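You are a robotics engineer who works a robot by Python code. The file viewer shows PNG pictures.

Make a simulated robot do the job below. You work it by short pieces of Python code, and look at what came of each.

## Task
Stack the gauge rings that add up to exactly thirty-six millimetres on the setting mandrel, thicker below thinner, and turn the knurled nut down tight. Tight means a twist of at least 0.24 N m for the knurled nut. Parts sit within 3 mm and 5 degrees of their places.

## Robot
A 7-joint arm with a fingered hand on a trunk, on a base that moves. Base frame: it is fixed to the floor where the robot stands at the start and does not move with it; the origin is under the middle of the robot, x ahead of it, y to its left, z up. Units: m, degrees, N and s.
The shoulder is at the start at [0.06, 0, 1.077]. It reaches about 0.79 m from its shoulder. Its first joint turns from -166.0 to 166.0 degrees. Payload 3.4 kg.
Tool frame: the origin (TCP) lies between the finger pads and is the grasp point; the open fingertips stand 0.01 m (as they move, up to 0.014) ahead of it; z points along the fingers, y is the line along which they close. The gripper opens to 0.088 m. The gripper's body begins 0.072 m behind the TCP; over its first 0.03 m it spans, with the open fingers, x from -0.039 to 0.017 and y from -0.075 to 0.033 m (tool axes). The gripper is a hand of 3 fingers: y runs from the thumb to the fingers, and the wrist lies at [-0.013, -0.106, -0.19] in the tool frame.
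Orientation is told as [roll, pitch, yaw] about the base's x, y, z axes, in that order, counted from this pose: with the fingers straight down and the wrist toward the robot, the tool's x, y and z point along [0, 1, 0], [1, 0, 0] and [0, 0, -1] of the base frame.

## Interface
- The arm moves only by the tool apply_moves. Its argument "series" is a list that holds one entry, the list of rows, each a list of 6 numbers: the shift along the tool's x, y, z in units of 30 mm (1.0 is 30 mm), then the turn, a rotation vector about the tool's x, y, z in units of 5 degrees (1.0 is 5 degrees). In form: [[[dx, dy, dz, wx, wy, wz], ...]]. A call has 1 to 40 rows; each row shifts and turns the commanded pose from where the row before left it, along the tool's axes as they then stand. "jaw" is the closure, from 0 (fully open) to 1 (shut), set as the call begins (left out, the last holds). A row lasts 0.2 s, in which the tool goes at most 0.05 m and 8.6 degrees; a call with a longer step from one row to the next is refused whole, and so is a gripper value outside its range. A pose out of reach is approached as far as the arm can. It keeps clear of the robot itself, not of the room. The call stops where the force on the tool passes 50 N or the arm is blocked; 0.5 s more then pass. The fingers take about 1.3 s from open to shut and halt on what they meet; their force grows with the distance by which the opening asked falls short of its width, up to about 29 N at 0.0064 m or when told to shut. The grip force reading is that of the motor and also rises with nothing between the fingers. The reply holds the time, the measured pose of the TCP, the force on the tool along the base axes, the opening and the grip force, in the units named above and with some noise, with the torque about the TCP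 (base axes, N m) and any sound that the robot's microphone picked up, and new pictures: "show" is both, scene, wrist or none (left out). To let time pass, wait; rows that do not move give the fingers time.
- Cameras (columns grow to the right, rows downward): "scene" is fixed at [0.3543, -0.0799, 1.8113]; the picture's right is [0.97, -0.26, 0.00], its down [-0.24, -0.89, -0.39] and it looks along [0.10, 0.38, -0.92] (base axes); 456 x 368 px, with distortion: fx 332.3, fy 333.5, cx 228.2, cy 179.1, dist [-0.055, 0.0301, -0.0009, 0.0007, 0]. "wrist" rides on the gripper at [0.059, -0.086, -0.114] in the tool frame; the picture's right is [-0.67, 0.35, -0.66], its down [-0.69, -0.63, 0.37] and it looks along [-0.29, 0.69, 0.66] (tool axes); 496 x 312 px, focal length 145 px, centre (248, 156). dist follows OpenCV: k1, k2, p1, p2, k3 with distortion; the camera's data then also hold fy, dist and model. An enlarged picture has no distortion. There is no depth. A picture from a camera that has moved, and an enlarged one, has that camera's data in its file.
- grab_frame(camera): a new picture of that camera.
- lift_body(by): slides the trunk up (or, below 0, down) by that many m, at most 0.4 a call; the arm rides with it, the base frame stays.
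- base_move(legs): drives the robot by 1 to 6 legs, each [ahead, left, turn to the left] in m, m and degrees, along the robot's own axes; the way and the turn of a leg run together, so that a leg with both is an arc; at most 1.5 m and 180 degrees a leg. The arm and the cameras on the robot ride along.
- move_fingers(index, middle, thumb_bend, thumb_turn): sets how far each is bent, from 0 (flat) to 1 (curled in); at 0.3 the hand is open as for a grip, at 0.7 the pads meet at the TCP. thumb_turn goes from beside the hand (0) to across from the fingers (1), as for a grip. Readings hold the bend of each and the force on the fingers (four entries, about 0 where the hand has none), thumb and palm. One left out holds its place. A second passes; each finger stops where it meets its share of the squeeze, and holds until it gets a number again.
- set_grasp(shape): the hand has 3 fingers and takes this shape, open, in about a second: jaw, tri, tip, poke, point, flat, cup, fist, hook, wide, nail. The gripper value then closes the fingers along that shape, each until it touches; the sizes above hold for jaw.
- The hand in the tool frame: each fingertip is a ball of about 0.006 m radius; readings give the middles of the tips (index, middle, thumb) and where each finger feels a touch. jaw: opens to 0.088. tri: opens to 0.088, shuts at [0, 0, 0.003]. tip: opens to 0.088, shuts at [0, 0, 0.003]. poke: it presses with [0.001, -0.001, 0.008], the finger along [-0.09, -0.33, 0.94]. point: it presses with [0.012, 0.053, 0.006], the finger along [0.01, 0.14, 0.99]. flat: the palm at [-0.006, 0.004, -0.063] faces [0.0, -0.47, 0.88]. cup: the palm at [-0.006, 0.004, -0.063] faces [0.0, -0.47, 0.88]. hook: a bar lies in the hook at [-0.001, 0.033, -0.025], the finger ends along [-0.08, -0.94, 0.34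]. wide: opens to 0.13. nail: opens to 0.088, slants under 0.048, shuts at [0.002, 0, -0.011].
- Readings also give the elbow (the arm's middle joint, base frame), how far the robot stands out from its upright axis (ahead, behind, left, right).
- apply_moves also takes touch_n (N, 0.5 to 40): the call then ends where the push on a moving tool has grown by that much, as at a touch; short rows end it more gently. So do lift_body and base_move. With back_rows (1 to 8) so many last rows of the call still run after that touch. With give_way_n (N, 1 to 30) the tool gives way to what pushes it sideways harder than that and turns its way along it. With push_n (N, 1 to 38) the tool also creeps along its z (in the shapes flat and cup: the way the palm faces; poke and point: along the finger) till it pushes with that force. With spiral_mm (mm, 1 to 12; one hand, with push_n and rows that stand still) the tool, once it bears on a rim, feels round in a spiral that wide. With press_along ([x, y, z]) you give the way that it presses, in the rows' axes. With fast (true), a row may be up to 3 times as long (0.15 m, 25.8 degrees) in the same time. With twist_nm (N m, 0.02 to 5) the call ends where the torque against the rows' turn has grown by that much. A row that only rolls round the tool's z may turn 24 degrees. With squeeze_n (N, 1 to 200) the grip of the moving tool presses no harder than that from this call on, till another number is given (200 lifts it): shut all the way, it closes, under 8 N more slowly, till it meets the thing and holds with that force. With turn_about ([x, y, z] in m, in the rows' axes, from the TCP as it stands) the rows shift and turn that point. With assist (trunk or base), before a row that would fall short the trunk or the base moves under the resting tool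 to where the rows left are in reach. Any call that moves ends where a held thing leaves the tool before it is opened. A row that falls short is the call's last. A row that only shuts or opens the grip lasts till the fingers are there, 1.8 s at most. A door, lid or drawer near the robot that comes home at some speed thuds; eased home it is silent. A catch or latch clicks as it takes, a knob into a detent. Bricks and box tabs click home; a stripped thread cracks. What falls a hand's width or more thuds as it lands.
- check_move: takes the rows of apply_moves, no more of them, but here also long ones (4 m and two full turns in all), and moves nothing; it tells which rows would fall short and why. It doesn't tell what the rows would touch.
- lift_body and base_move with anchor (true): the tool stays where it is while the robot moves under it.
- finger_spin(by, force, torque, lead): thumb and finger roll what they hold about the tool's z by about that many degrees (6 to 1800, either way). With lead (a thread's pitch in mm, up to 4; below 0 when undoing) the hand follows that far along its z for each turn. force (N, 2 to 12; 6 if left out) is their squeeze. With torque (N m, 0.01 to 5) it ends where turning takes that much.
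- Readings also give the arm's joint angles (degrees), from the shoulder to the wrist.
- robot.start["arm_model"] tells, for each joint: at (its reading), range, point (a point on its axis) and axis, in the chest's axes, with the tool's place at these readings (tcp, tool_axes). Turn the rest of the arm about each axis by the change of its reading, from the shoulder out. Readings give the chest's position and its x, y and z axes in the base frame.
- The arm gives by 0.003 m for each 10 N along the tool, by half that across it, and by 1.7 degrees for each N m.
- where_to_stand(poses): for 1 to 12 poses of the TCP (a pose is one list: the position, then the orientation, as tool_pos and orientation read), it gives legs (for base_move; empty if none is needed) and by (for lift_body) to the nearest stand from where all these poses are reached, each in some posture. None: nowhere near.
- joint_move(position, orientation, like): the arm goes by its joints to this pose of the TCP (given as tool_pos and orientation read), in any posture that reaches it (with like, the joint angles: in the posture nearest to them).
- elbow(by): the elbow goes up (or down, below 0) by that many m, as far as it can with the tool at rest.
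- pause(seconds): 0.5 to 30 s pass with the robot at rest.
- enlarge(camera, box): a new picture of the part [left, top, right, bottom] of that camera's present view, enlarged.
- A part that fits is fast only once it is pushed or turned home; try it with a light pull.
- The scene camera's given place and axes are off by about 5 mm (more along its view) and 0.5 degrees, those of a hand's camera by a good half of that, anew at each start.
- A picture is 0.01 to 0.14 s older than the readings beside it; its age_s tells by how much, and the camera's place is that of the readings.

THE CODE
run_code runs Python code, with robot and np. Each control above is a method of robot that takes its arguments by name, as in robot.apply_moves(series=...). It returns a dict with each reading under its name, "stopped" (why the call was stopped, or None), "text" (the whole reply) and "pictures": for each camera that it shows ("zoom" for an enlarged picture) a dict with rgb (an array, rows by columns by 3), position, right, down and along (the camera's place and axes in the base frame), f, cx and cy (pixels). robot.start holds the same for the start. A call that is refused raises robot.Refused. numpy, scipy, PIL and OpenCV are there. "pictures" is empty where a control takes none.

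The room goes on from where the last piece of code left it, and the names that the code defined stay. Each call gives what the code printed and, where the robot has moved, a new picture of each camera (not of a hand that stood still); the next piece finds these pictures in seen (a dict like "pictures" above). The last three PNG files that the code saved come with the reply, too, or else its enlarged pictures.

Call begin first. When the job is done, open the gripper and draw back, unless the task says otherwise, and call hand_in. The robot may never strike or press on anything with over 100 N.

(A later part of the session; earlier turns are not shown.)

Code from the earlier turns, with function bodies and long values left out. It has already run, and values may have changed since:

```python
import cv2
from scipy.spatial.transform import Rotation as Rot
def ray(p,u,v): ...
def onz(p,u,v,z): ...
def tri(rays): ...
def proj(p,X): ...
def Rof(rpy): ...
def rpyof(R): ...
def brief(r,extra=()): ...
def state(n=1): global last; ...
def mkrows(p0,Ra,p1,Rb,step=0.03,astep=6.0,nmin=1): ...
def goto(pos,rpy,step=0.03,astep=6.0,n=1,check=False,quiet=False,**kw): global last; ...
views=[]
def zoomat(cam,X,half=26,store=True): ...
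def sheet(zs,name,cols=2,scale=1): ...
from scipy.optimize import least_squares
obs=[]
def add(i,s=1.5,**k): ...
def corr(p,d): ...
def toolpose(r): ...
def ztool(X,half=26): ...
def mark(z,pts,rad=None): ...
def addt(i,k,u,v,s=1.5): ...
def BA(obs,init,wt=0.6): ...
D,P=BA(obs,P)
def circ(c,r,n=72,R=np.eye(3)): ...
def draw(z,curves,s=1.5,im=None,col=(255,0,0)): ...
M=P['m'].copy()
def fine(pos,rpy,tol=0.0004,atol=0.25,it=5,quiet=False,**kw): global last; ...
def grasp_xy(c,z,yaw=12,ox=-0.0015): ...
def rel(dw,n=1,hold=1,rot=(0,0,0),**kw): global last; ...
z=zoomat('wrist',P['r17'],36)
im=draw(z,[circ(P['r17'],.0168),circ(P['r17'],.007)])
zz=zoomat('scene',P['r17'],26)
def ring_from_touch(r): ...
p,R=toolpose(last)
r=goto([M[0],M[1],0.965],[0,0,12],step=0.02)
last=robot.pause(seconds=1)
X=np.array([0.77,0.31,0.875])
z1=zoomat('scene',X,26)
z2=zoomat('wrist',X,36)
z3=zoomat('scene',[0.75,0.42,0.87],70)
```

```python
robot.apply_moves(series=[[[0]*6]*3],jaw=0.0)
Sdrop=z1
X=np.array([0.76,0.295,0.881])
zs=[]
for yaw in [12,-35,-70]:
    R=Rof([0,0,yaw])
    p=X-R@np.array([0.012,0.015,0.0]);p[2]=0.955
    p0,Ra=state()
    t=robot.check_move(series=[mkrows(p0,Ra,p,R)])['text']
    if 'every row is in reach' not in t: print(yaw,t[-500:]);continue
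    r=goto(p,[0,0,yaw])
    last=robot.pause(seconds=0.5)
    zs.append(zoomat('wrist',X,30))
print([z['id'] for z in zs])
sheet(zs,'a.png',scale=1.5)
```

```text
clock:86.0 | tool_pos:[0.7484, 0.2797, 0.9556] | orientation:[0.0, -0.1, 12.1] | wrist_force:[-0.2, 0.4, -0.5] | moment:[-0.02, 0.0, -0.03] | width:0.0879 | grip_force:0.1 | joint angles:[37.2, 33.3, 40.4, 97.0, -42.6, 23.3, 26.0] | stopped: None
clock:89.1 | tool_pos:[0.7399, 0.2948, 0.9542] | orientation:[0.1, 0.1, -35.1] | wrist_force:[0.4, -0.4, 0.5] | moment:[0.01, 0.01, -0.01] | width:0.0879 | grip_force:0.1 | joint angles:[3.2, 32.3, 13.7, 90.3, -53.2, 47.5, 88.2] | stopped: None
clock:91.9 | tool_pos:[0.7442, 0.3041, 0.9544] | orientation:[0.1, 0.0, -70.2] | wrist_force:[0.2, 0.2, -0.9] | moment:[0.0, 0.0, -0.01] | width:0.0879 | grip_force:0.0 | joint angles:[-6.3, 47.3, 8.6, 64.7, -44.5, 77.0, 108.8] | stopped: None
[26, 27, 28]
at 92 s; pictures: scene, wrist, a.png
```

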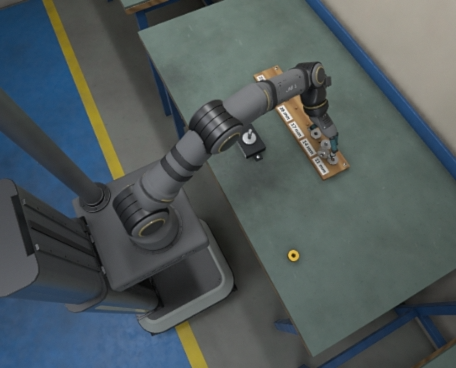

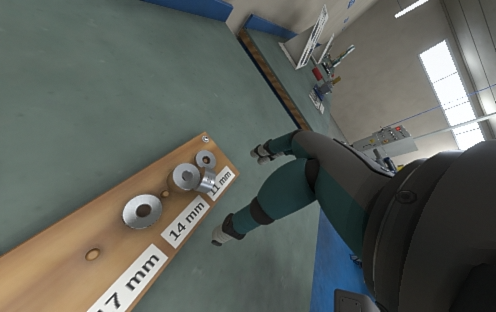

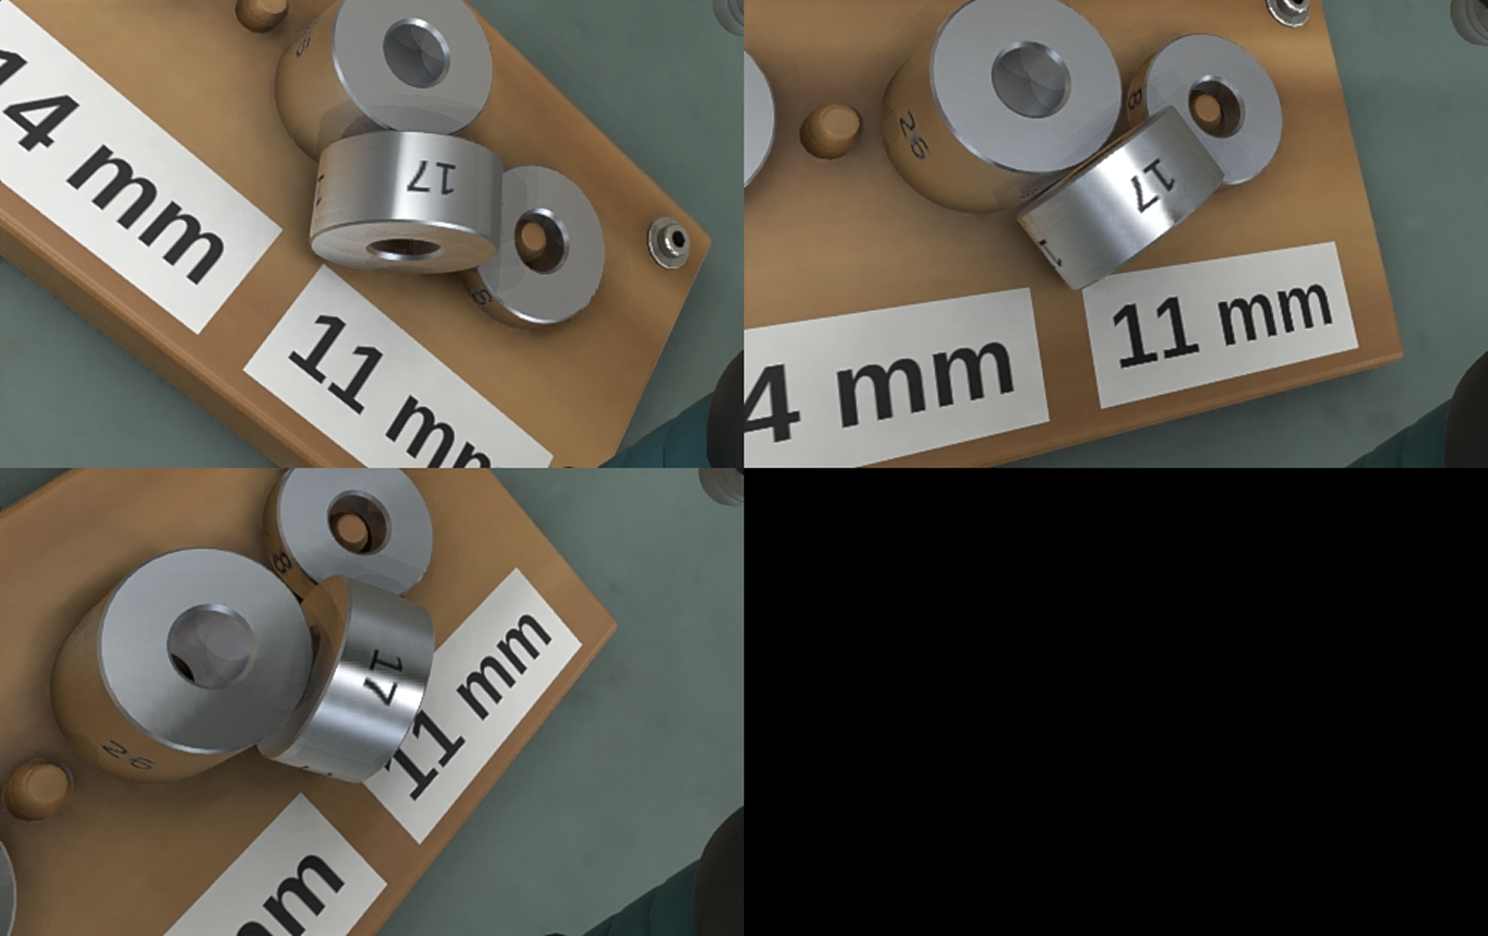

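```python
def axR(a):
    a=np.array(a,float);a/=np.linalg.norm(a);u=np.cross([0,1,0] if abs(a[1])<0.9 else [1,0,0],a);u/=np.linalg.norm(u);return np.array([u,np.cross(a,u),a]).T
def cdist(q,curve,u,v,s=1.5):
    d=curve-q['position'];zc=d@q['along']
    uv=np.c_[q['cx']+q['f']*(d@q['right'])/zc,q['cy']+q['f']*(d@q['down'])/zc]
    pt=np.array([(u+.5)/s-.5,(v+.5)/s-.5])
    a=uv[:-1];b=uv[1:];t=np.clip(((pt-a)*(b-a)).sum(1)/((b-a)**2).sum(1),0,1)
    e=pt-(a+t[:,None]*(b-a));k=np.argmin((e**2).sum(1));ab=b[k]-a[k]
    return np.linalg.norm(e[k])*np.sign(ab[0]*e[k,1]-ab[1]*e[k,0])
pts=[(26,-1,311,243),(26,-1,500,245),(26,-1,400,221),(26,-1,405,274),(26,1,410,131),(26,1,325,148),(26,1,498,155),
(27,1,275,207),(27,1,431,107),(27,-1,480,181),(27,-1,334,290),(28,1,349,122),(28,1,340,202),(28,1,270,289),(28,-1,432,152),(28,-1,424,247),(28,-1,360,314)]
def model(x):
    a=np.array([np.cos(x[3]),np.sin(x[3]),0]);return {s:circ(x[:3]+s*0.0082*a,0.0168,200,axR(a)) for s in (1,-1)}
def res(x):
    m=model(x);return [cdist(corr(views[i],D),m[s],u,v) for i,s,u,v in pts]
s=least_squares(res,[0.768,0.298,0.8805,np.radians(55)],x_scale=[1e-3]*3+[.02]);print(s.x[:3].round(4),np.degrees(s.x[3]),s.fun.round(1))
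E17=s.x.copy()
add(26,r26=(417,53),r8b=(541,241),scr=(678,239));add(27,r26=(287,79),r8b=(472,106));add(28,r26=(212,178),r8b=(359,55))
for n in ['r26','r8b']:
    X,e=tri([ray(corr(views[i],D),u,v) for i,nn,u,v in obs if nn==n]);P[n]=X;print(n,X.round(4),np.round(e,4))
print('scr',onz(corr(views[26],D),678/1.5,239/1.5,0.869))
obs=[o for o in obs if o[1]!='scr']
sheet([draw(views[i],list(model(s.x).values())) for i in (26,27,28)],'a.png')
```

```text
[0.7688 0.2969 0.8819] 42.40634091960428 [ 0.7 -1.2  0.   0.2 -0.  -0.6 -0.1  1.6  5.   3.1  0.5 -4.4  0.2  0.4
 -3.6  1.9 -0.2]
r26 [0.7843 0.319  0.8908] [0.0002 0.0009 0.0007]
r8b [0.7937 0.2719 0.8733] [0.0002 0.0009 0.0007]
scr [0.82831882 0.24707382 0.869     ]
at 92 s; pictures: a.png
```

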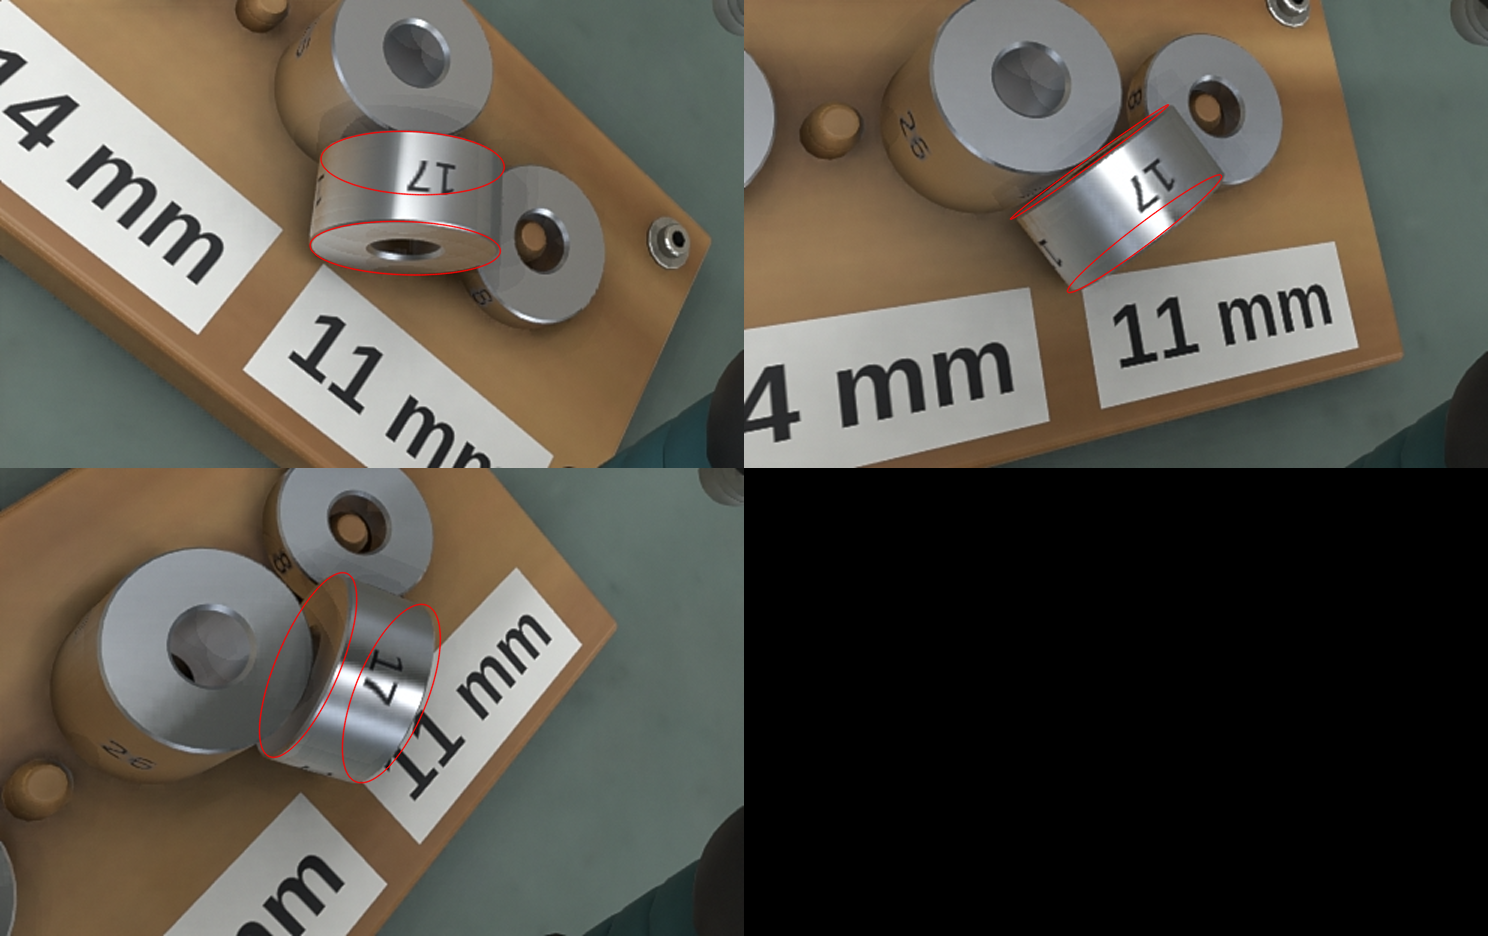

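```python
def Ry(t): return Rot.from_euler('y',t,degrees=True).as_matrix()
C17=np.array([0.7691,0.2970,0.8808])
Rpick=Rof([0,0,-47.6])@Ry(45)
ppick=C17-Rpick@np.array([0.0003,-0.0005,0.003])
def chk(way,step=0.04,astep=8):
    p0,Ra=toolpose(last);rows=[]
    for p,R in way:
        rows+=mkrows(p0,Ra,p,R,0.2,25);p0,Ra=np.array(p),R
    t=robot.check_move(series=[rows])['text'];return t
for yawp,pp in [(-47.6,[0.64,0.15]),(-20,[0.66,0.15]),(12,[0.68,0.12])]:
    Rplace=Rof([0,0,yawp])@Ry(-45)
    way=[(ppick+[0,0,0.07],Rpick),(ppick,Rpick),(ppick+[0,0,0.02],Rpick),([pp[0],pp[1],0.88],Rpick),([pp[0],pp[1],0.88],Rof([0,0,yawp])),([pp[0],pp[1],0.875],Rplace),([pp[0],pp[1],0.858],Rplace)]
    print(yawp,chk(way))
```

```text
-47.6 every row is in reach
fingertips at the last pose, as now bent (base frame): [[0.674, 0.115, 0.854], [0.667, 0.107, 0.863], [0.605, 0.187, 0.858]]
-20 every row is in reach
fingertips at the last pose, as now bent (base frame): [[0.706, 0.135, 0.854], [0.704, 0.125, 0.863], [0.612, 0.167, 0.858]]
12 every row is in reach
fingertips at the last pose, as now bent (base frame): [[0.727, 0.132, 0.854], [0.73, 0.122, 0.863], [0.631, 0.109, 0.858]]
at 92 s; pictures: scene, wrist
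```

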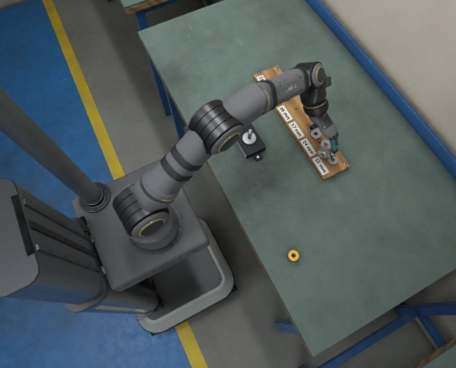

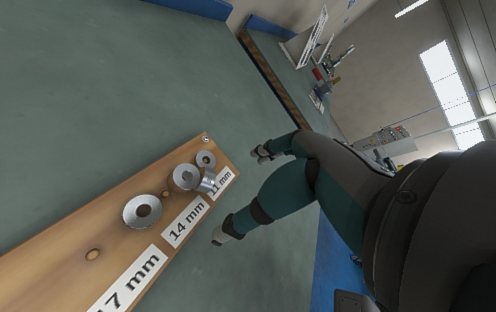

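```python
def gotoR(p,R,**kw): return goto(p,rpyof(R),**kw)
robot.set_grasp(shape='tip')
robot.apply_moves(series=[[[0]*6]*2],jaw=0.42)
Rplace=Rof([0,0,-20])@Ry(-45)
r=goto([0.66,0.15,0.96],[0,0,-30]);print(r['elbow'])
r=gotoR([0.66,0.15,0.91],Rplace);print(r['elbow'])
```

```text
clock:97.7 | tool_pos:[0.659, 0.1497, 0.96] | orientation:[-0.1, -0.1, -30.2] | wrist_force:[0.1, -0.4, 0.1] | moment:[-0.01, 0.02, -0.03] | width:0.0519 | grip_force:0.1 | joint angles:[19.8, 10.1, 7.8, 120.7, -51.5, 24.5, 73.0] | stopped: None
[0.3037, 0.1866, 1.324]
clock:100.1 | tool_pos:[0.6609, 0.1513, 0.9103] | orientation:[-45.2, 0.2, -19.9] | wrist_force:[0.0, 0.7, -0.8] | moment:[-0.02, 0.01, -0.02] | width:0.0519 | grip_force:0.1 | joint angles:[2.3, 34.2, 7.7, 106.9, -76.6, 61.0, 74.6] | stopped: None
[0.394, 0.2279, 1.2752]
at 100 s; pictures: scene, wrist
```

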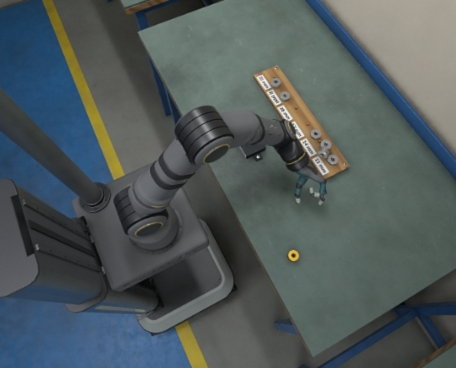

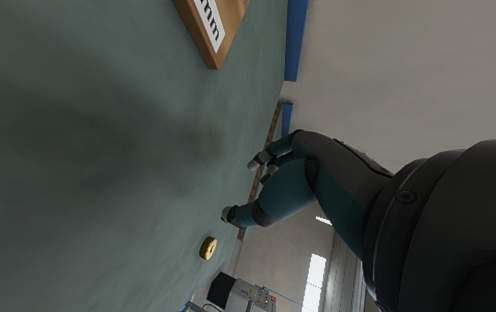

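```python
NUT=np.array([0.583,0.033,0.86])
r=rel([0,0,-0.035],n=5,touch_n=3);brief(r)
zn0=zoomat('wrist',NUT,26)
r=rel([0,0,-0.022],n=15,hold=0,touch_n=2.5);brief(r,['fingertips','finger forces','touch'])
last=robot.pause(seconds=0.5);brief(last,['mean force','finger forces','touch'])
p,R=toolpose(last);print([(p+R@t).round(4) for t in last['fingertips']])
zs=zoomat('scene',p+[0,0.04,0],45)
r=rel([0,0,0.03],n=3);brief(r)
sheet([zn0,zs],'a.png',scale=1.5)
```

```text
clock:102.0 | tool_pos:[0.6602, 0.151, 0.8739] | orientation:[-45.1, 0.2, -19.8] | wrist_force:[0.8, 0.0, 0.5] | moment:[-0.03, 0.01, -0.01] | width:0.0519 | grip_force:0.0 | joint angles:[1.3, 39.7, 6.3, 106.0, -79.5, 59.4, 79.7] | stopped: None
clock:105.4 | tool_pos:[0.6609, 0.1505, 0.8598] | orientation:[-45.0, 0.1, -19.8] | wrist_force:[-0.2, -0.6, 1.1] | moment:[-0.02, -0.03, -0.02] | width:0.052 | grip_force:0.0 | joint angles:[0.8, 42.4, 5.6, 105.3, -80.7, 58.8, 82.0] | fingertips:[[0.0, 0.0318, 0.0036], [-0.0089, -0.0028, -0.0395], [-0.0005, -0.0321, 0.0038]] | finger forces:[1.1, 0.0, 0.1, 0.1, 0.1, 0.0] | touch:[[0.0017, 0.0351, 0.0105], None, None] | stopped: stopped in row 15: the force on the tool changed by as much as was asked; the commanded pose now lies on the row's line, as far along as the tool got
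clock:105.9 | tool_pos:[0.6608, 0.1503, 0.8597] | orientation:[-45.0, 0.3, -19.9] | wrist_force:[0.4, -0.4, 1.0] | moment:[0.0, 0.01, 0.03] | width:0.0519 | grip_force:0.0 | joint angles:[0.8, 42.4, 5.6, 105.3, -80.7, 58.8, 82.0] | mean force:[0.25, 0.68, 1.37] | finger forces:[0.6, 0.0, 0.0, 0.0, 0.4, 0.0] | touch:[[0.0028, 0.034, 0.0105], None, [0.0028, -0.0365, 0.0096]] | stopped: None
[array([0.6887, 0.1377, 0.8569]), array([0.6657, 0.1715, 0.8939]), array([0.6296, 0.1584, 0.8575])]
clock:107.0 | tool_pos:[0.6609, 0.1522, 0.8891] | orientation:[-45.0, 0.3, -19.9] | wrist_force:[-0.4, 0.2, -0.5] | moment:[0.0, 0.03, 0.02] | width:0.0512 | grip_force:0.0 | joint angles:[1.3, 37.3, 6.2, 106.5, -78.1, 59.6, 77.7] | stopped: None
at 107 s; pictures: scene, wrist, a.png
```

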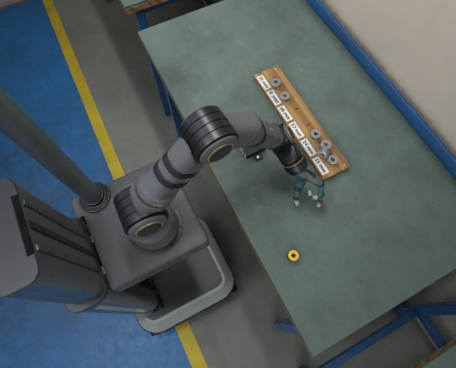

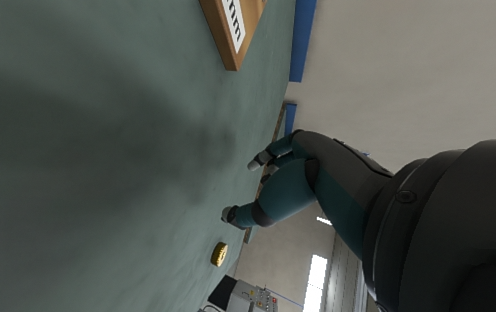

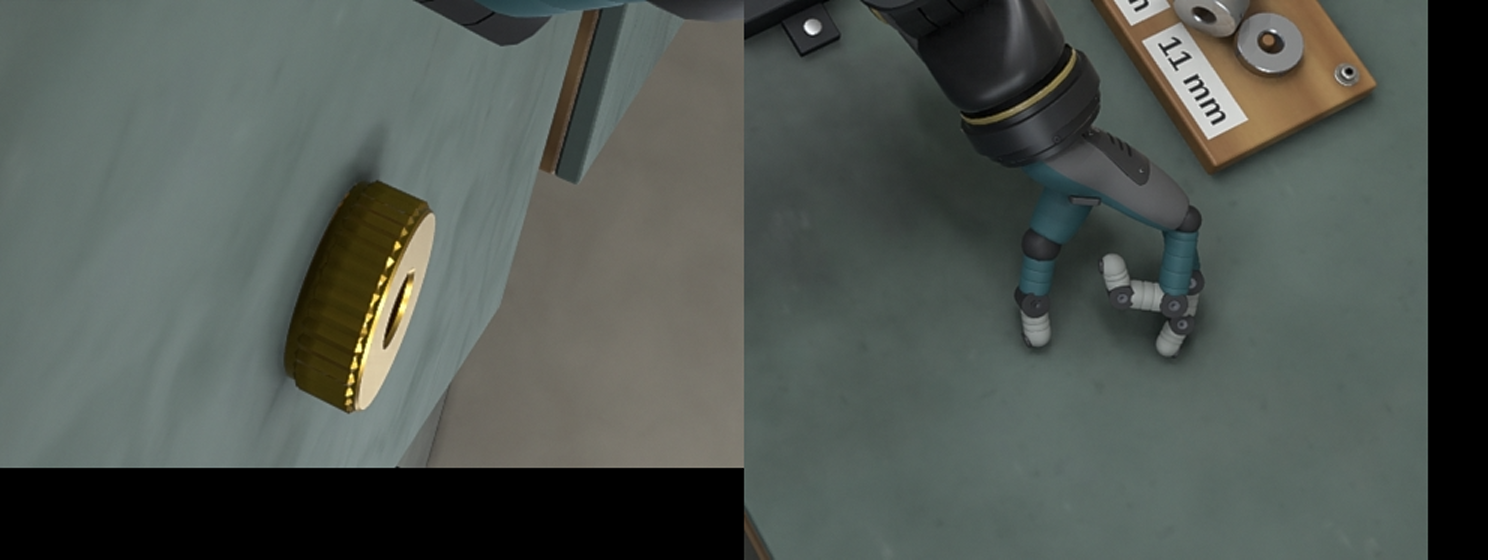

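```python
r=goto([0.68,0.18,0.96],[0,0,-35]);print(r['elbow'])
r=gotoR(ppick+[0,0,0.06],Rpick);print(r['elbow'])
r=gotoR(ppick+[0,0,0.03],Rpick,step=0.01,touch_n=3);print(r['elbow'])
last=robot.pause(seconds=0.5)
z=zoomat('wrist',C17,36)
m=model(np.r_[C17,np.radians(42.4)])
zs=zoomat('scene',C17,30)
sheet([draw(z,list(m.values())),cv2.resize(zs['rgb'],None,fx=1.25,fy=1.25)],'a.png')
print(ppick)
```

```text
clock:109.4 | tool_pos:[0.6789, 0.1802, 0.9605] | orientation:[0.2, -0.2, -35.0] | wrist_force:[-0.5, -0.6, 0.2] | moment:[-0.01, -0.01, -0.01] | width:0.0512 | grip_force:0.0 | joint angles:[15.8, 15.1, 10.2, 114.4, -53.9, 32.4, 82.9] | stopped: None
[0.3259, 0.1913, 1.3207]
clock:112.0 | tool_pos:[0.7678, 0.2948, 0.9415] | orientation:[44.5, 0.0, -47.7] | wrist_force:[0.6, 0.2, -0.6] | moment:[0.01, -0.01, 0.0] | width:0.0512 | grip_force:0.0 | joint angles:[46.4, 44.3, 55.4, 112.3, -128.1, 41.3, 171.4] | stopped: None
[0.4033, 0.1066, 1.2499]
clock:113.9 | tool_pos:[0.7665, 0.2953, 0.9138] | orientation:[45.0, 0.3, -47.4] | wrist_force:[0.2, 0.6, 0.6] | moment:[0.01, -0.01, -0.03] | width:0.0512 | grip_force:0.1 | joint angles:[47.8, 52.3, 56.9, 112.1, -135.3, 45.8, 172.7] | stopped: None
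[0.4161, 0.092, 1.2217]
[0.767714   0.29505732 0.88270919]
at 114 s; pictures: scene, wrist, a.png
```

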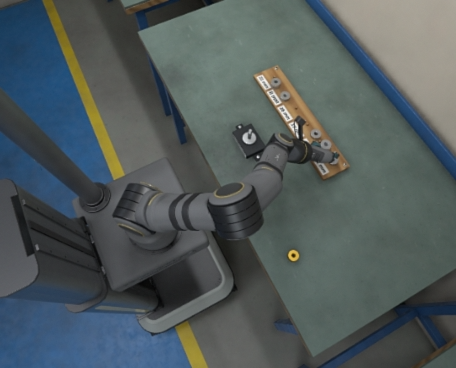

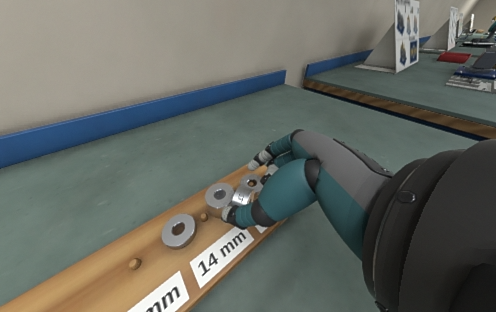

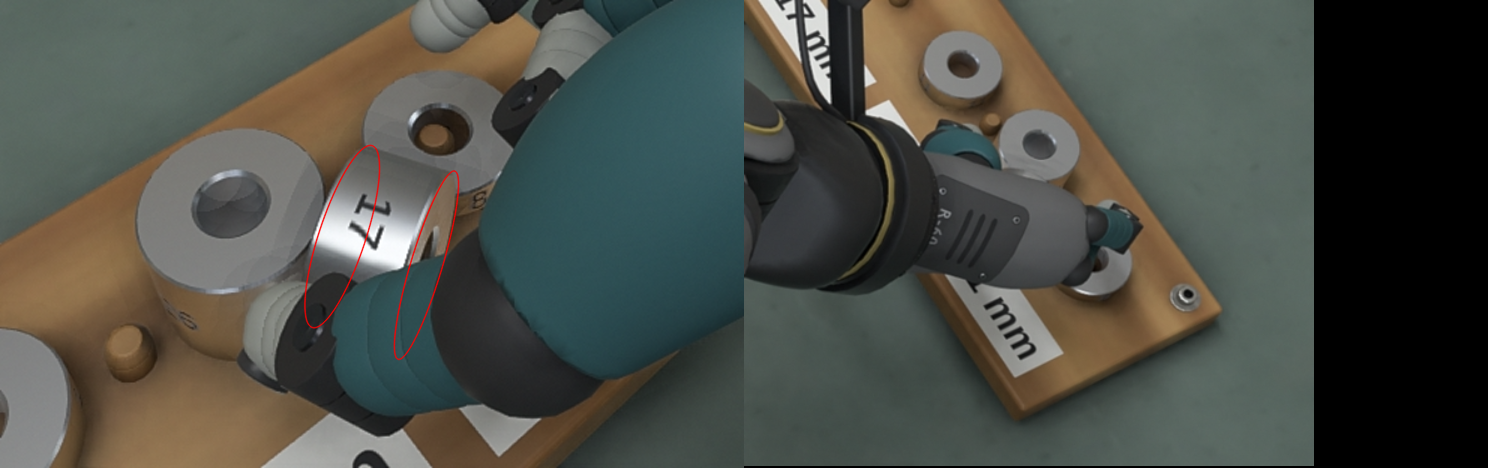

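```python
print(chk([(ppick,Rpick)]))
r=gotoR(ppick+[0,0,0.012],Rpick,step=0.006,touch_n=2.5)
if not r['stopped']:
    r=gotoR(ppick+[0,0,0.0005],Rpick,step=0.003,touch_n=2.5)
last=robot.pause(seconds=0.5);brief(last,['mean force','finger forces','touch','fingertips'])
p,R=toolpose(last);a=np.array([0.738,0.674,0]);b=np.array([0.674,-0.738,0])
for t in last['fingertips']:
    d=p+R@t-C17;print(np.round([d@a*1000,d@b*1000,d[2]*1000],1))
z=zoomat('wrist',C17,36)
zs=zoomat('scene',C17,30)
sheet([draw(z,list(m.values())),cv2.resize(zs['rgb'],None,fx=1.25,fy=1.25)],'a.png')
```

```text
every row is in reach
fingertips at the last pose, as now bent (base frame): [[0.792, 0.273, 0.879], [0.742, 0.273, 0.905], [0.749, 0.32, 0.88]]
clock:116.0 | tool_pos:[0.7705, 0.2954, 0.8932] | orientation:[45.1, -0.2, -48.0] | wrist_force:[-0.2, -0.6, -0.6] | moment:[0.01, -0.02, 0.02] | width:0.0512 | grip_force:0.0 | joint angles:[50.3, 61.2, 60.8, 111.0, -140.2, 51.3, 169.0] | stopped: None
clock:117.7 | tool_pos:[0.7673, 0.2931, 0.8854] | orientation:[45.0, -0.1, -47.5] | wrist_force:[0.1, 0.2, 0.0] | moment:[-0.01, -0.01, -0.01] | width:0.0512 | grip_force:0.0 | joint angles:[54.0, 68.7, 65.3, 111.2, -143.8, 54.9, 163.6] | stopped: None
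clock:118.2 | tool_pos:[0.7674, 0.2934, 0.8852] | orientation:[45.0, -0.1, -47.5] | wrist_force:[0.3, 0.7, -0.7] | moment:[0.0, 0.0, 0.0] | width:0.0512 | grip_force:0.1 | joint angles:[54.0, 68.8, 65.3, 111.2, -143.9, 54.9, 163.6] | mean force:[-0.07, -0.03, -0.04] | finger forces:[0.0, 0.0, 0.1, 0.0, 0.0, 0.1] | touch:None | fingertips:[[0.0009, 0.031, 0.0038], [-0.0089, -0.0028, -0.0395], [0.0, -0.0329, 0.003]] | stopped: None
[-0.3 32.5  2.4]
[-37.9  -1.3  26. ]
[ -1.6 -31.4   2.2]
at 118 s; pictures: scene, wrist, a.png
```

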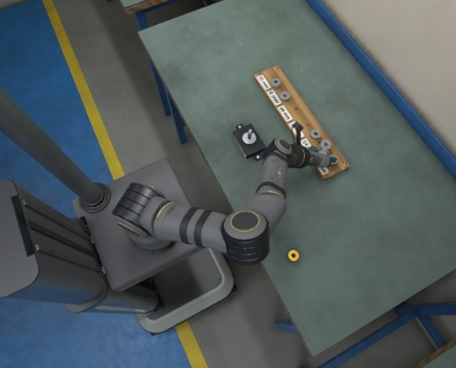

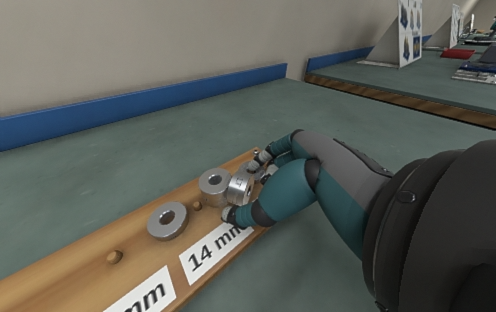

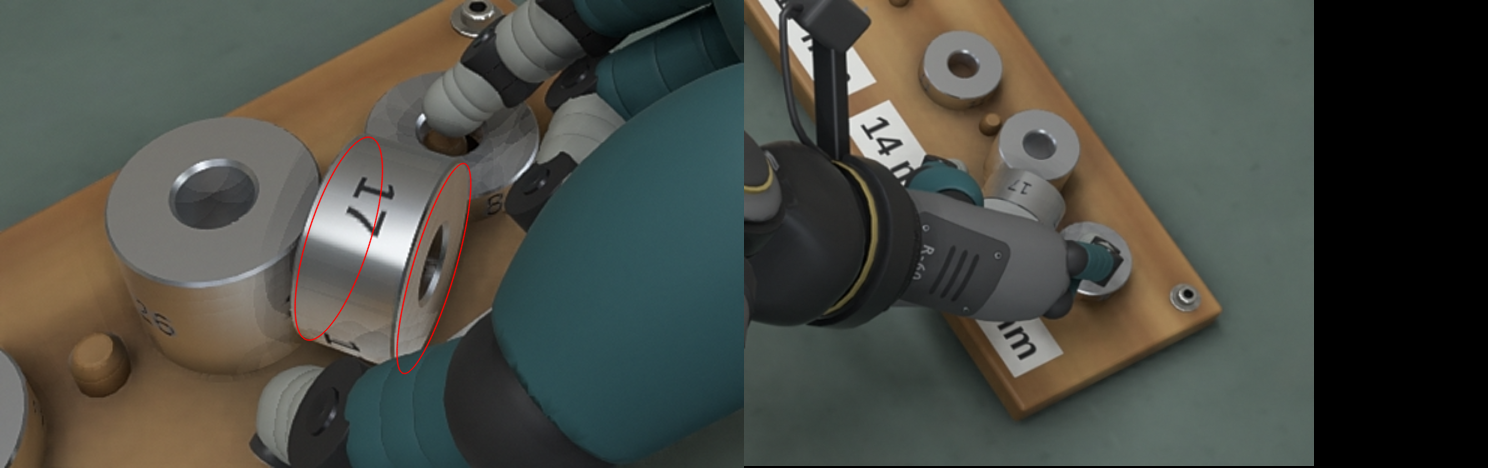

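```python
def tips_rel():
    p,R=toolpose(last)
    for t in [last['fingertips'][0],last['fingertips'][2]]:
        d=p+R@t-C17;print(np.round([d@a*1000,d@b*1000,d[2]*1000],1),end=' ')
    print()
r=rel([0,0.0005,-0.0025],n=2,hold=2,touch_n=2.5);brief(r);tips_rel()
last=robot.apply_moves(series=[[[0]*6]*4],jaw=1.0,squeeze_n=10);brief(last,['mean force','finger forces','touch','fingertips']);tips_rel()
z0=ztool([0,0,0.003],26)
r=rel([-0.001,-0.001,0.005],n=2,hold=2);brief(last,['mean force','finger forces','touch','fingertips'])
z1=ztool([0,0,0.003],26)
last=robot.pause(seconds=4);brief(last,['mean force','finger forces','touch','fingertips'])
z2=ztool([0,0,0.003],26)
sheet([z0,z1,z2],'a.png',scale=1.5)
```

```text
clock:119.2 | tool_pos:[0.7674, 0.2954, 0.882] | orientation:[45.0, -0.1, -47.5] | wrist_force:[-0.3, 0.2, 0.5] | moment:[0.01, -0.03, 0.02] | width:0.0512 | grip_force:0.1 | joint angles:[53.8, 69.1, 65.0, 111.1, -144.3, 55.0, 163.9] | stopped: None
[ 1.  31.  -0.8] [ -0.3 -32.8  -1. ] 
clock:121.4 | tool_pos:[0.7674, 0.2953, 0.882] | orientation:[45.0, -0.1, -47.5] | wrist_force:[-0.5, 0.2, -0.5] | moment:[0.02, 0.0, 0.0] | width:0.0288 | grip_force:4.4 | joint angles:[53.8, 69.1, 65.0, 111.1, -144.3, 55.0, 163.9] | mean force:[0.02, -0.3, -0.14] | finger forces:[4.6, 0.0, 0.0, 0.0, 4.3, 0.0] | touch:[[0.0, 0.0155, 0.0032], None, [0.0006, -0.0157, 0.0014]] | fingertips:[[0.0001, 0.02, 0.0024], [-0.0064, -0.0022, -0.0463], [-0.0004, -0.0217, 0.0027]] | stopped: None
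[-0.6 20.1 -0.4] [ -0.8 -21.6  -1. ] 
clock:122.5 | tool_pos:[0.7666, 0.2952, 0.8857] | orientation:[45.0, -0.1, -47.5] | wrist_force:[0.0, 0.3, -1.2] | moment:[0.01, 0.05, -0.02] | width:0.0287 | grip_force:4.9 | joint angles:[54.3, 68.4, 65.6, 111.7, -143.5, 55.1, 163.6] | mean force:[-0.1, -0.35, -0.69] | finger forces:[4.4, 0.0, 0.0, 0.0, 4.4, 0.0] | touch:[[0.0, 0.0158, 0.0029], None, [-0.0004, -0.016, 0.0023]] | fingertips:[[0.0001, 0.02, 0.0024], [-0.0064, -0.0022, -0.0463], [-0.0004, -0.0217, 0.0027]] | stopped: None
clock:126.5 | tool_pos:[0.7666, 0.2952, 0.8857] | orientation:[45.0, -0.1, -47.5] | wrist_force:[-0.2, -0.6, -0.9] | moment:[-0.02, -0.03, -0.03] | width:0.0286 | grip_force:4.0 | joint angles:[54.3, 68.4, 65.6, 111.7, -143.5, 55.1, 163.6] | mean force:[0.05, -0.07, -1.01] | finger forces:[4.0, 0.0, 0.1, 0.0, 4.0, 0.1] | touch:[[0.0, 0.0165, 0.003], None, [0.0007, -0.0152, 0.002]] | fingertips:[[0.0001, 0.02, 0.0024], [-0.0064, -0.0029, -0.0472], [0.0017, -0.0211, 0.0021]] | stopped: None
at 126 s; pictures: scene, wrist, a.png
```

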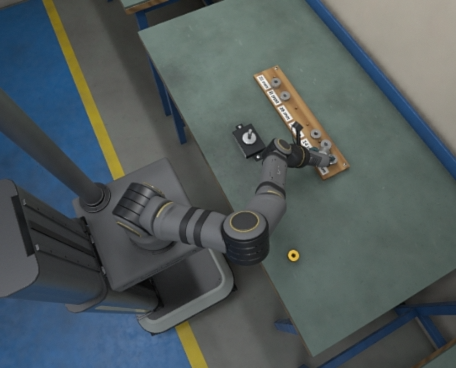

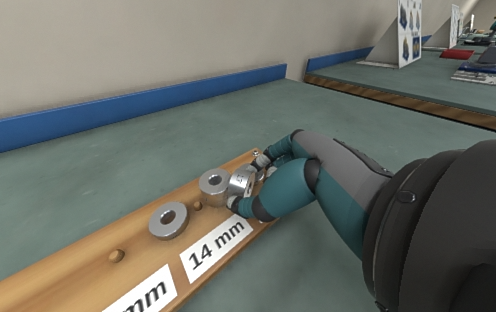

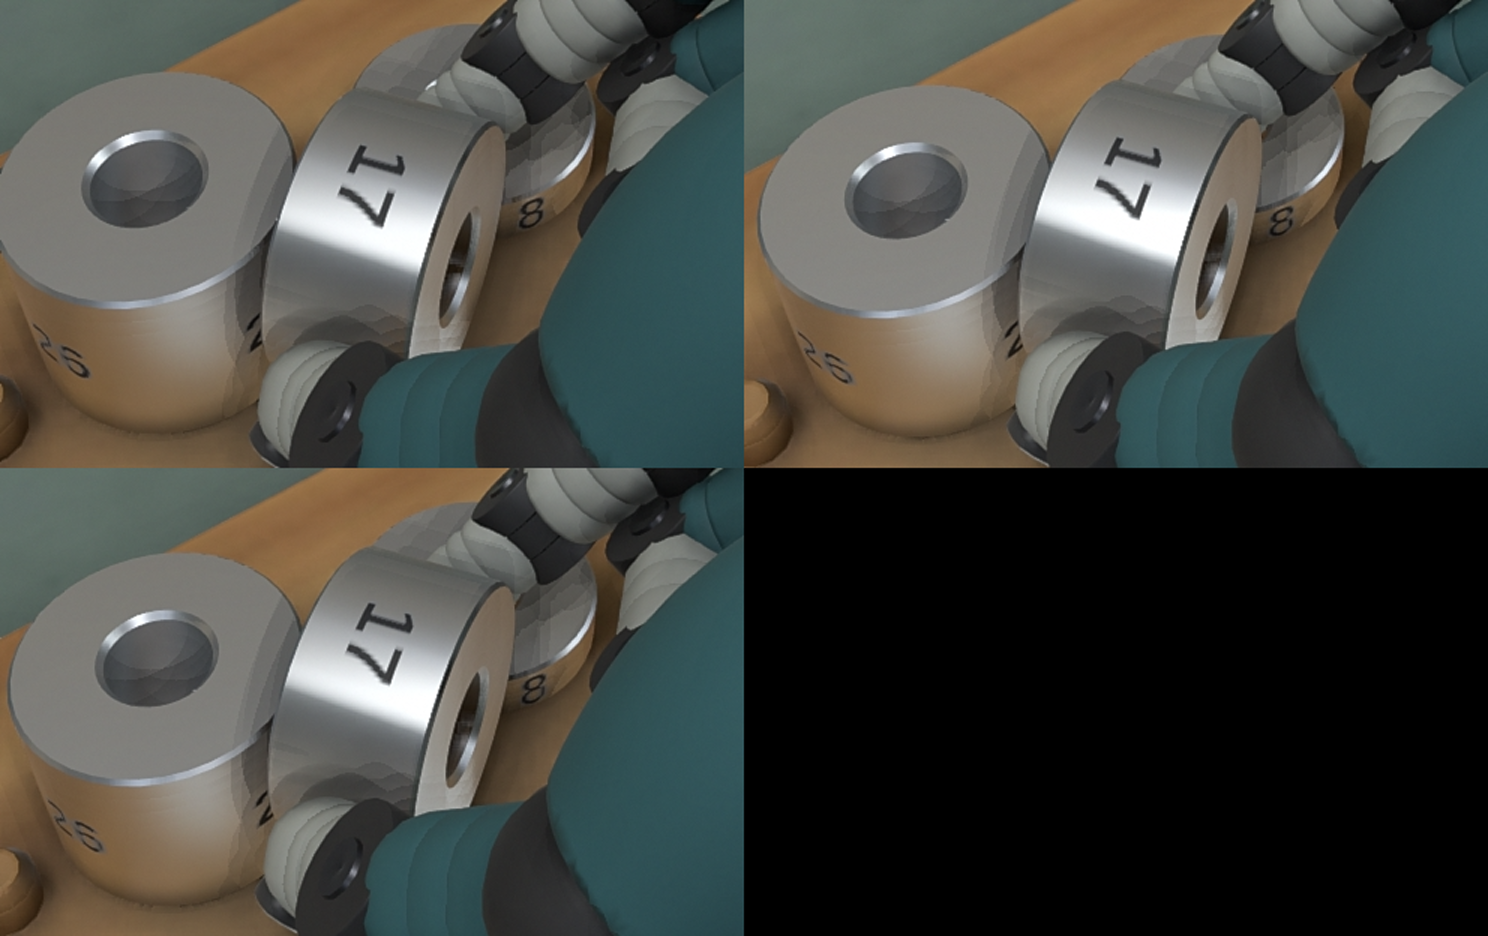

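```python
X=['mean force','finger forces','touch','fingertips']
last=robot.apply_moves(series=[[[0]*6]*4],jaw=1.0,squeeze_n=16);brief(last,X)
z1=ztool([0,0,0.003],26)
last=robot.pause(seconds=3);brief(last,X)
z2=ztool([0,0,0.003],26)
sheet([z1,z2],'a.png',scale=1.5)
```

```text
clock:128.0 | tool_pos:[0.7658, 0.2941, 0.8862] | orientation:[45.0, -0.1, -47.5] | wrist_force:[-0.2, 0.1, -1.2] | moment:[-0.03, -0.04, 0.02] | width:0.0251 | grip_force:7.0 | joint angles:[54.4, 68.3, 65.6, 111.8, -143.5, 55.0, 163.6] | mean force:[0.03, -0.24, -0.81] | finger forces:[7.0, 0.0, 0.0, 0.1, 7.0, 0.0] | touch:[[-0.0007, 0.0172, 0.004], None, [0.0013, -0.0159, 0.003]] | fingertips:[[-0.0005, 0.0197, 0.0048], [-0.0067, -0.0022, -0.0491], [0.0013, -0.0205, 0.0028]] | stopped: None
clock:131.0 | tool_pos:[0.7657, 0.2943, 0.8867] | orientation:[45.0, -0.1, -47.5] | wrist_force:[-0.6, 0.7, -1.6] | moment:[-0.02, 0.0, -0.04] | width:0.025 | grip_force:6.8 | joint angles:[54.4, 68.2, 65.7, 111.8, -143.4, 55.0, 163.6] | mean force:[0.07, 0.06, -1.01] | finger forces:[7.0, 0.0, 0.0, 0.0, 7.0, 0.1] | touch:[[-0.0008, 0.0168, 0.004], None, [-0.0009, -0.0162, 0.0032]] | fingertips:[[-0.0005, 0.0197, 0.0048], [-0.0067, -0.0022, -0.0491], [-0.0011, -0.0206, 0.0021]] | stopped: None
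at 131 s; pictures: scene, wrist, a.png
```

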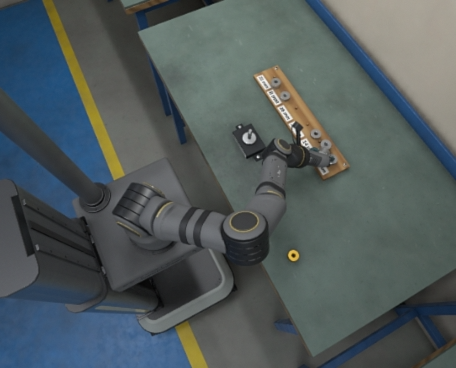

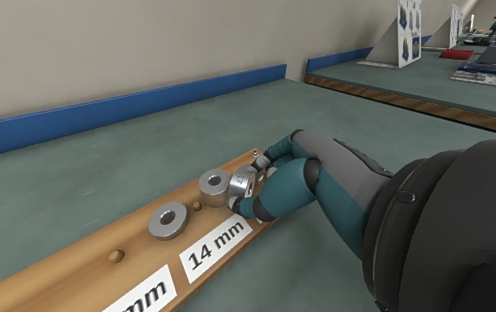

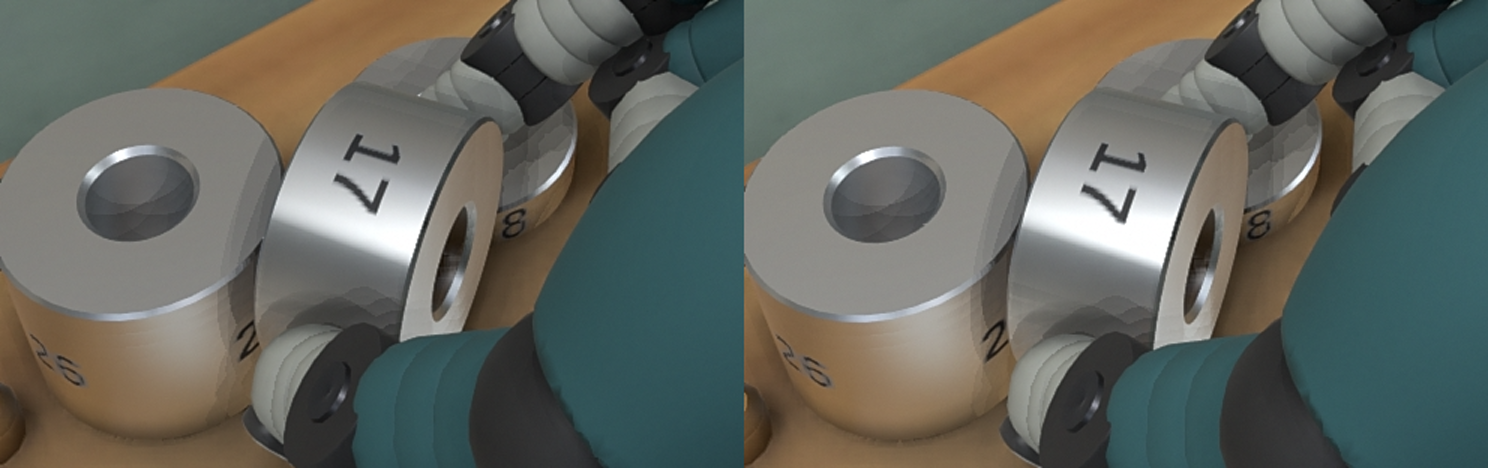

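```python
def path(way,step=0.012,astep=4,hold=1,**kw):
    global last
    p0,Ra=toolpose(last);rows=[]
    for p,R in way:
        rows+=mkrows(p0,Ra,p,R,step,astep);p0,Ra=np.array(p),R
    rows+=[[0]*6]*hold
    for i in range(0,len(rows),40):
        last=robot.apply_moves(series=[rows[i:i+40]],**kw)
        if last['stopped']: break
    return last
r=path([([0.745,0.275,0.8885],Rpick),([0.70,0.23,0.8885],Rpick),([0.66,0.16,0.879],Rpick)]);brief(r,X)
z1=ztool([0,0,0.003],30)
if not r['stopped']:
    r=path([([0.66,0.15,0.879],Rplace)],astep=4);brief(r,X)
z2=ztool([0,0,0.003],30)
zs=zoomat('scene',last['tool_pos'],26)
sheet([z1,z2,zs],'a.png',scale=1.5)
```

```text
clock:135.2 | tool_pos:[0.6616, 0.1598, 0.8796] | orientation:[44.9, 0.3, -47.4] | wrist_force:[0.2, -0.1, -1.3] | moment:[0.02, -0.02, -0.01] | width:0.0264 | grip_force:15.7 | joint angles:[98.7, 79.8, 71.9, 137.5, -157.2, 50.4, 146.7] | mean force:None | finger forces:[16.0, 0.0, 0.0, 0.1, 16.0, 0.0] | touch:[[0.0018, 0.0164, 0.0024], None, [0.0008, -0.017, 0.0024]] | fingertips:[[0.002, 0.0192, 0.0021], [-0.0067, -0.0022, -0.0491], [0.0013, -0.0202, 0.0019]] | stopped: None
clock:140.7 | tool_pos:[0.6585, 0.1503, 0.8799] | orientation:[-45.3, -0.1, -19.8] | wrist_force:[-0.1, -0.2, -1.9] | moment:[0.01, 0.01, -0.01] | width:0.0254 | grip_force:16.1 | joint angles:[41.6, 57.8, 55.7, 106.6, -107.2, 89.4, 77.8] | mean force:None | finger forces:[15.7, 0.0, 0.0, 0.0, 15.7, 0.0] | touch:[[0.0024, 0.0161, 0.0029], None, [0.0026, -0.0168, 0.0033]] | fingertips:[[0.002, 0.0192, 0.0021], [-0.0067, -0.0022, -0.0491], [0.0012, -0.021, 0.0026]] | stopped: None
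at 141 s; pictures: scene, wrist, a.png
```

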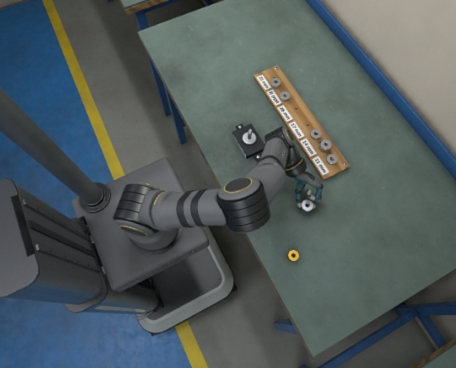

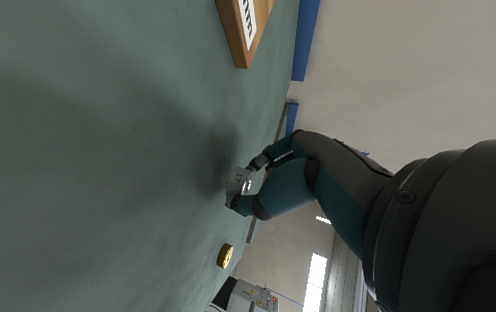

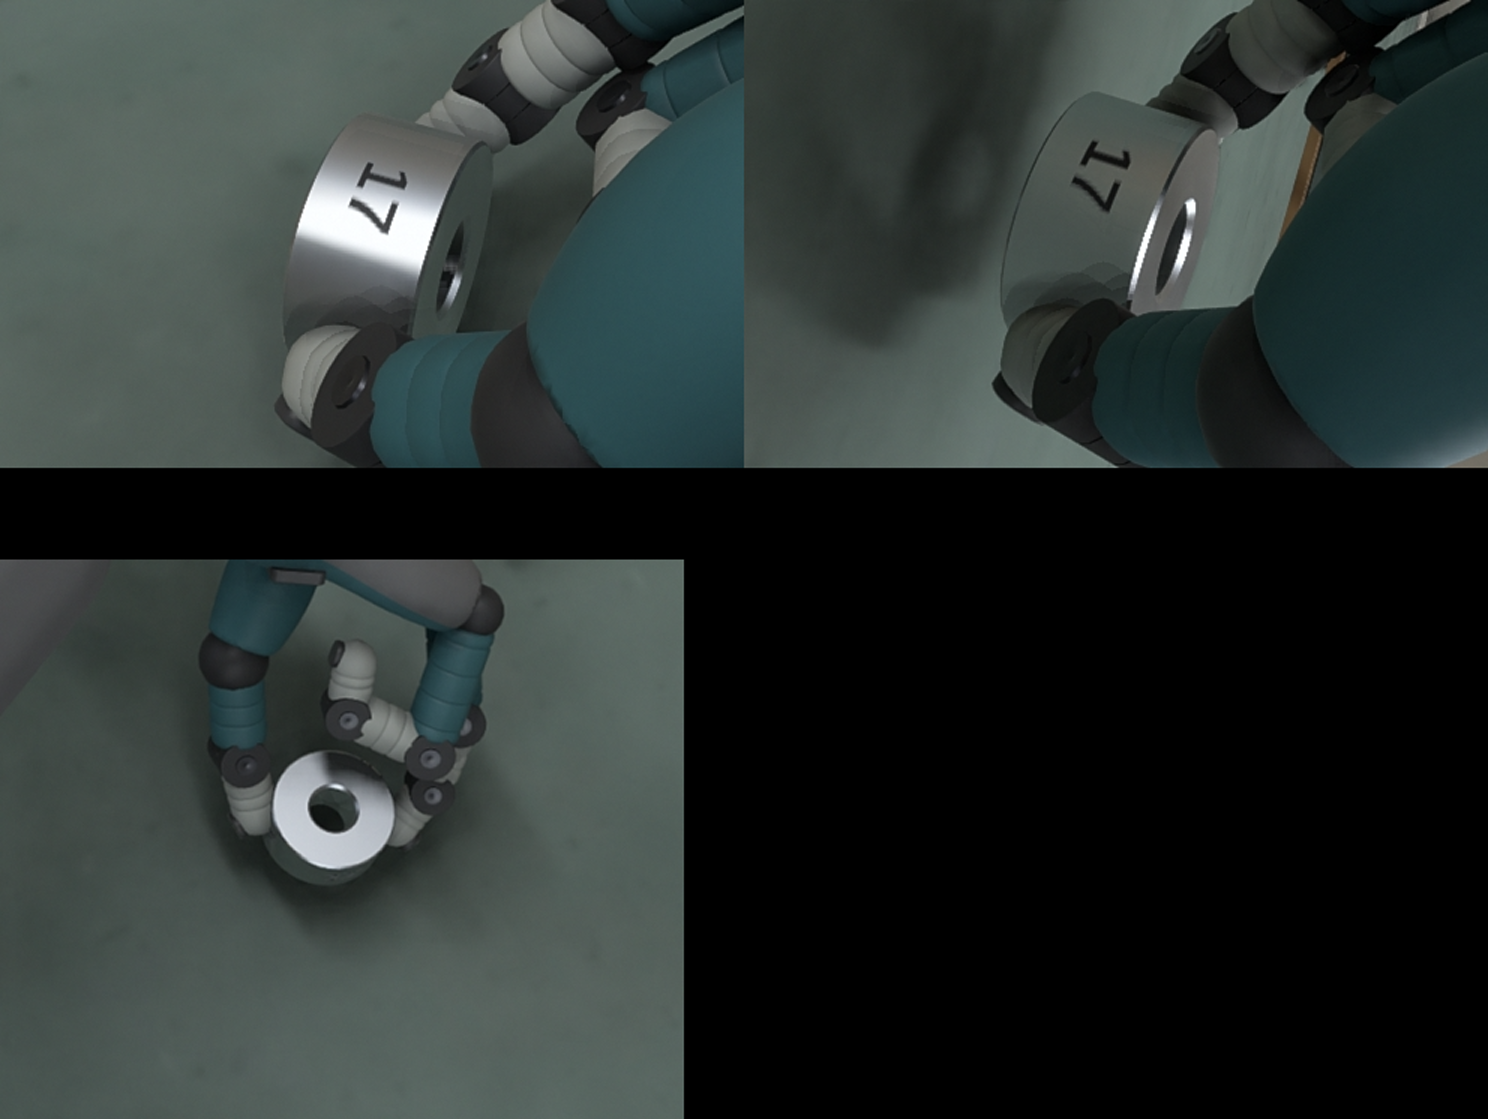

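```python
r=rel([0,0,-0.012],n=4,hold=0,touch_n=3);brief(r,X)
if not r['stopped']:
    r=rel([0,0,-0.010],n=7,hold=0,touch_n=2.5);brief(r,X)
last=robot.pause(seconds=0.5);brief(last,X)
z1=ztool([0,0,0.003],30)
sheet([z1],'a.png',scale=1.5)
```

```text
clock:142.1 | tool_pos:[0.6599, 0.1497, 0.8658] | orientation:[-45.4, -0.1, -19.8] | wrist_force:[0.0, -0.9, -1.7] | moment:[-0.01, -0.02, 0.04] | width:0.0254 | grip_force:15.9 | joint angles:[40.6, 59.2, 54.2, 106.1, -108.2, 89.1, 79.0] | mean force:None | finger forces:[15.7, 0.0, 0.0, 0.1, 15.7, 0.1] | touch:[[0.0021, 0.0166, 0.0029], None, [0.0016, -0.0167, 0.0035]] | fingertips:[[0.002, 0.0192, 0.0021], [-0.0067, -0.0022, -0.0491], [0.0012, -0.021, 0.0026]] | stopped: None
clock:144.0 | tool_pos:[0.6592, 0.1495, 0.8618] | orientation:[-45.4, -0.1, -19.8] | wrist_force:[0.2, -1.0, 0.0] | moment:[0.03, -0.03, -0.01] | width:0.0253 | grip_force:16.0 | joint angles:[40.1, 59.7, 53.5, 105.9, -108.5, 88.9, 79.6] | mean force:None | finger forces:[16.3, 0.0, 0.0, 0.1, 16.1, 0.1] | touch:[[0.0022, 0.0158, 0.0036], None, [0.0008, -0.0168, 0.0029]] | fingertips:[[0.002, 0.0192, 0.0021], [-0.0067, -0.0022, -0.0491], [0.0008, -0.0205, 0.0031]] | stopped: stopped in row 7: the force on the tool changed by as much as was asked; the commanded pose now lies on the row's line, as far along as the tool got
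clock:144.5 | tool_pos:[0.6592, 0.1495, 0.8619] | orientation:[-45.4, -0.1, -19.8] | wrist_force:[0.1, -0.3, -1.5] | moment:[-0.01, 0.01, 0.0] | width:0.0253 | grip_force:16.9 | joint angles:[40.1, 59.7, 53.5, 105.9, -108.5, 88.9, 79.6] | mean force:[0.04, -0.16, -0.06] | finger forces:[16.3, 0.1, 0.1, 0.1, 16.1, 0.1] | touch:[[0.0024, 0.0157, 0.0023], None, [0.0014, -0.0169, 0.0028]] | fingertips:[[0.002, 0.0192, 0.0021], [-0.0067, -0.0022, -0.0491], [0.0008, -0.0205, 0.0031]] | stopped: None
at 144 s; pictures: scene, wrist, a.png
```

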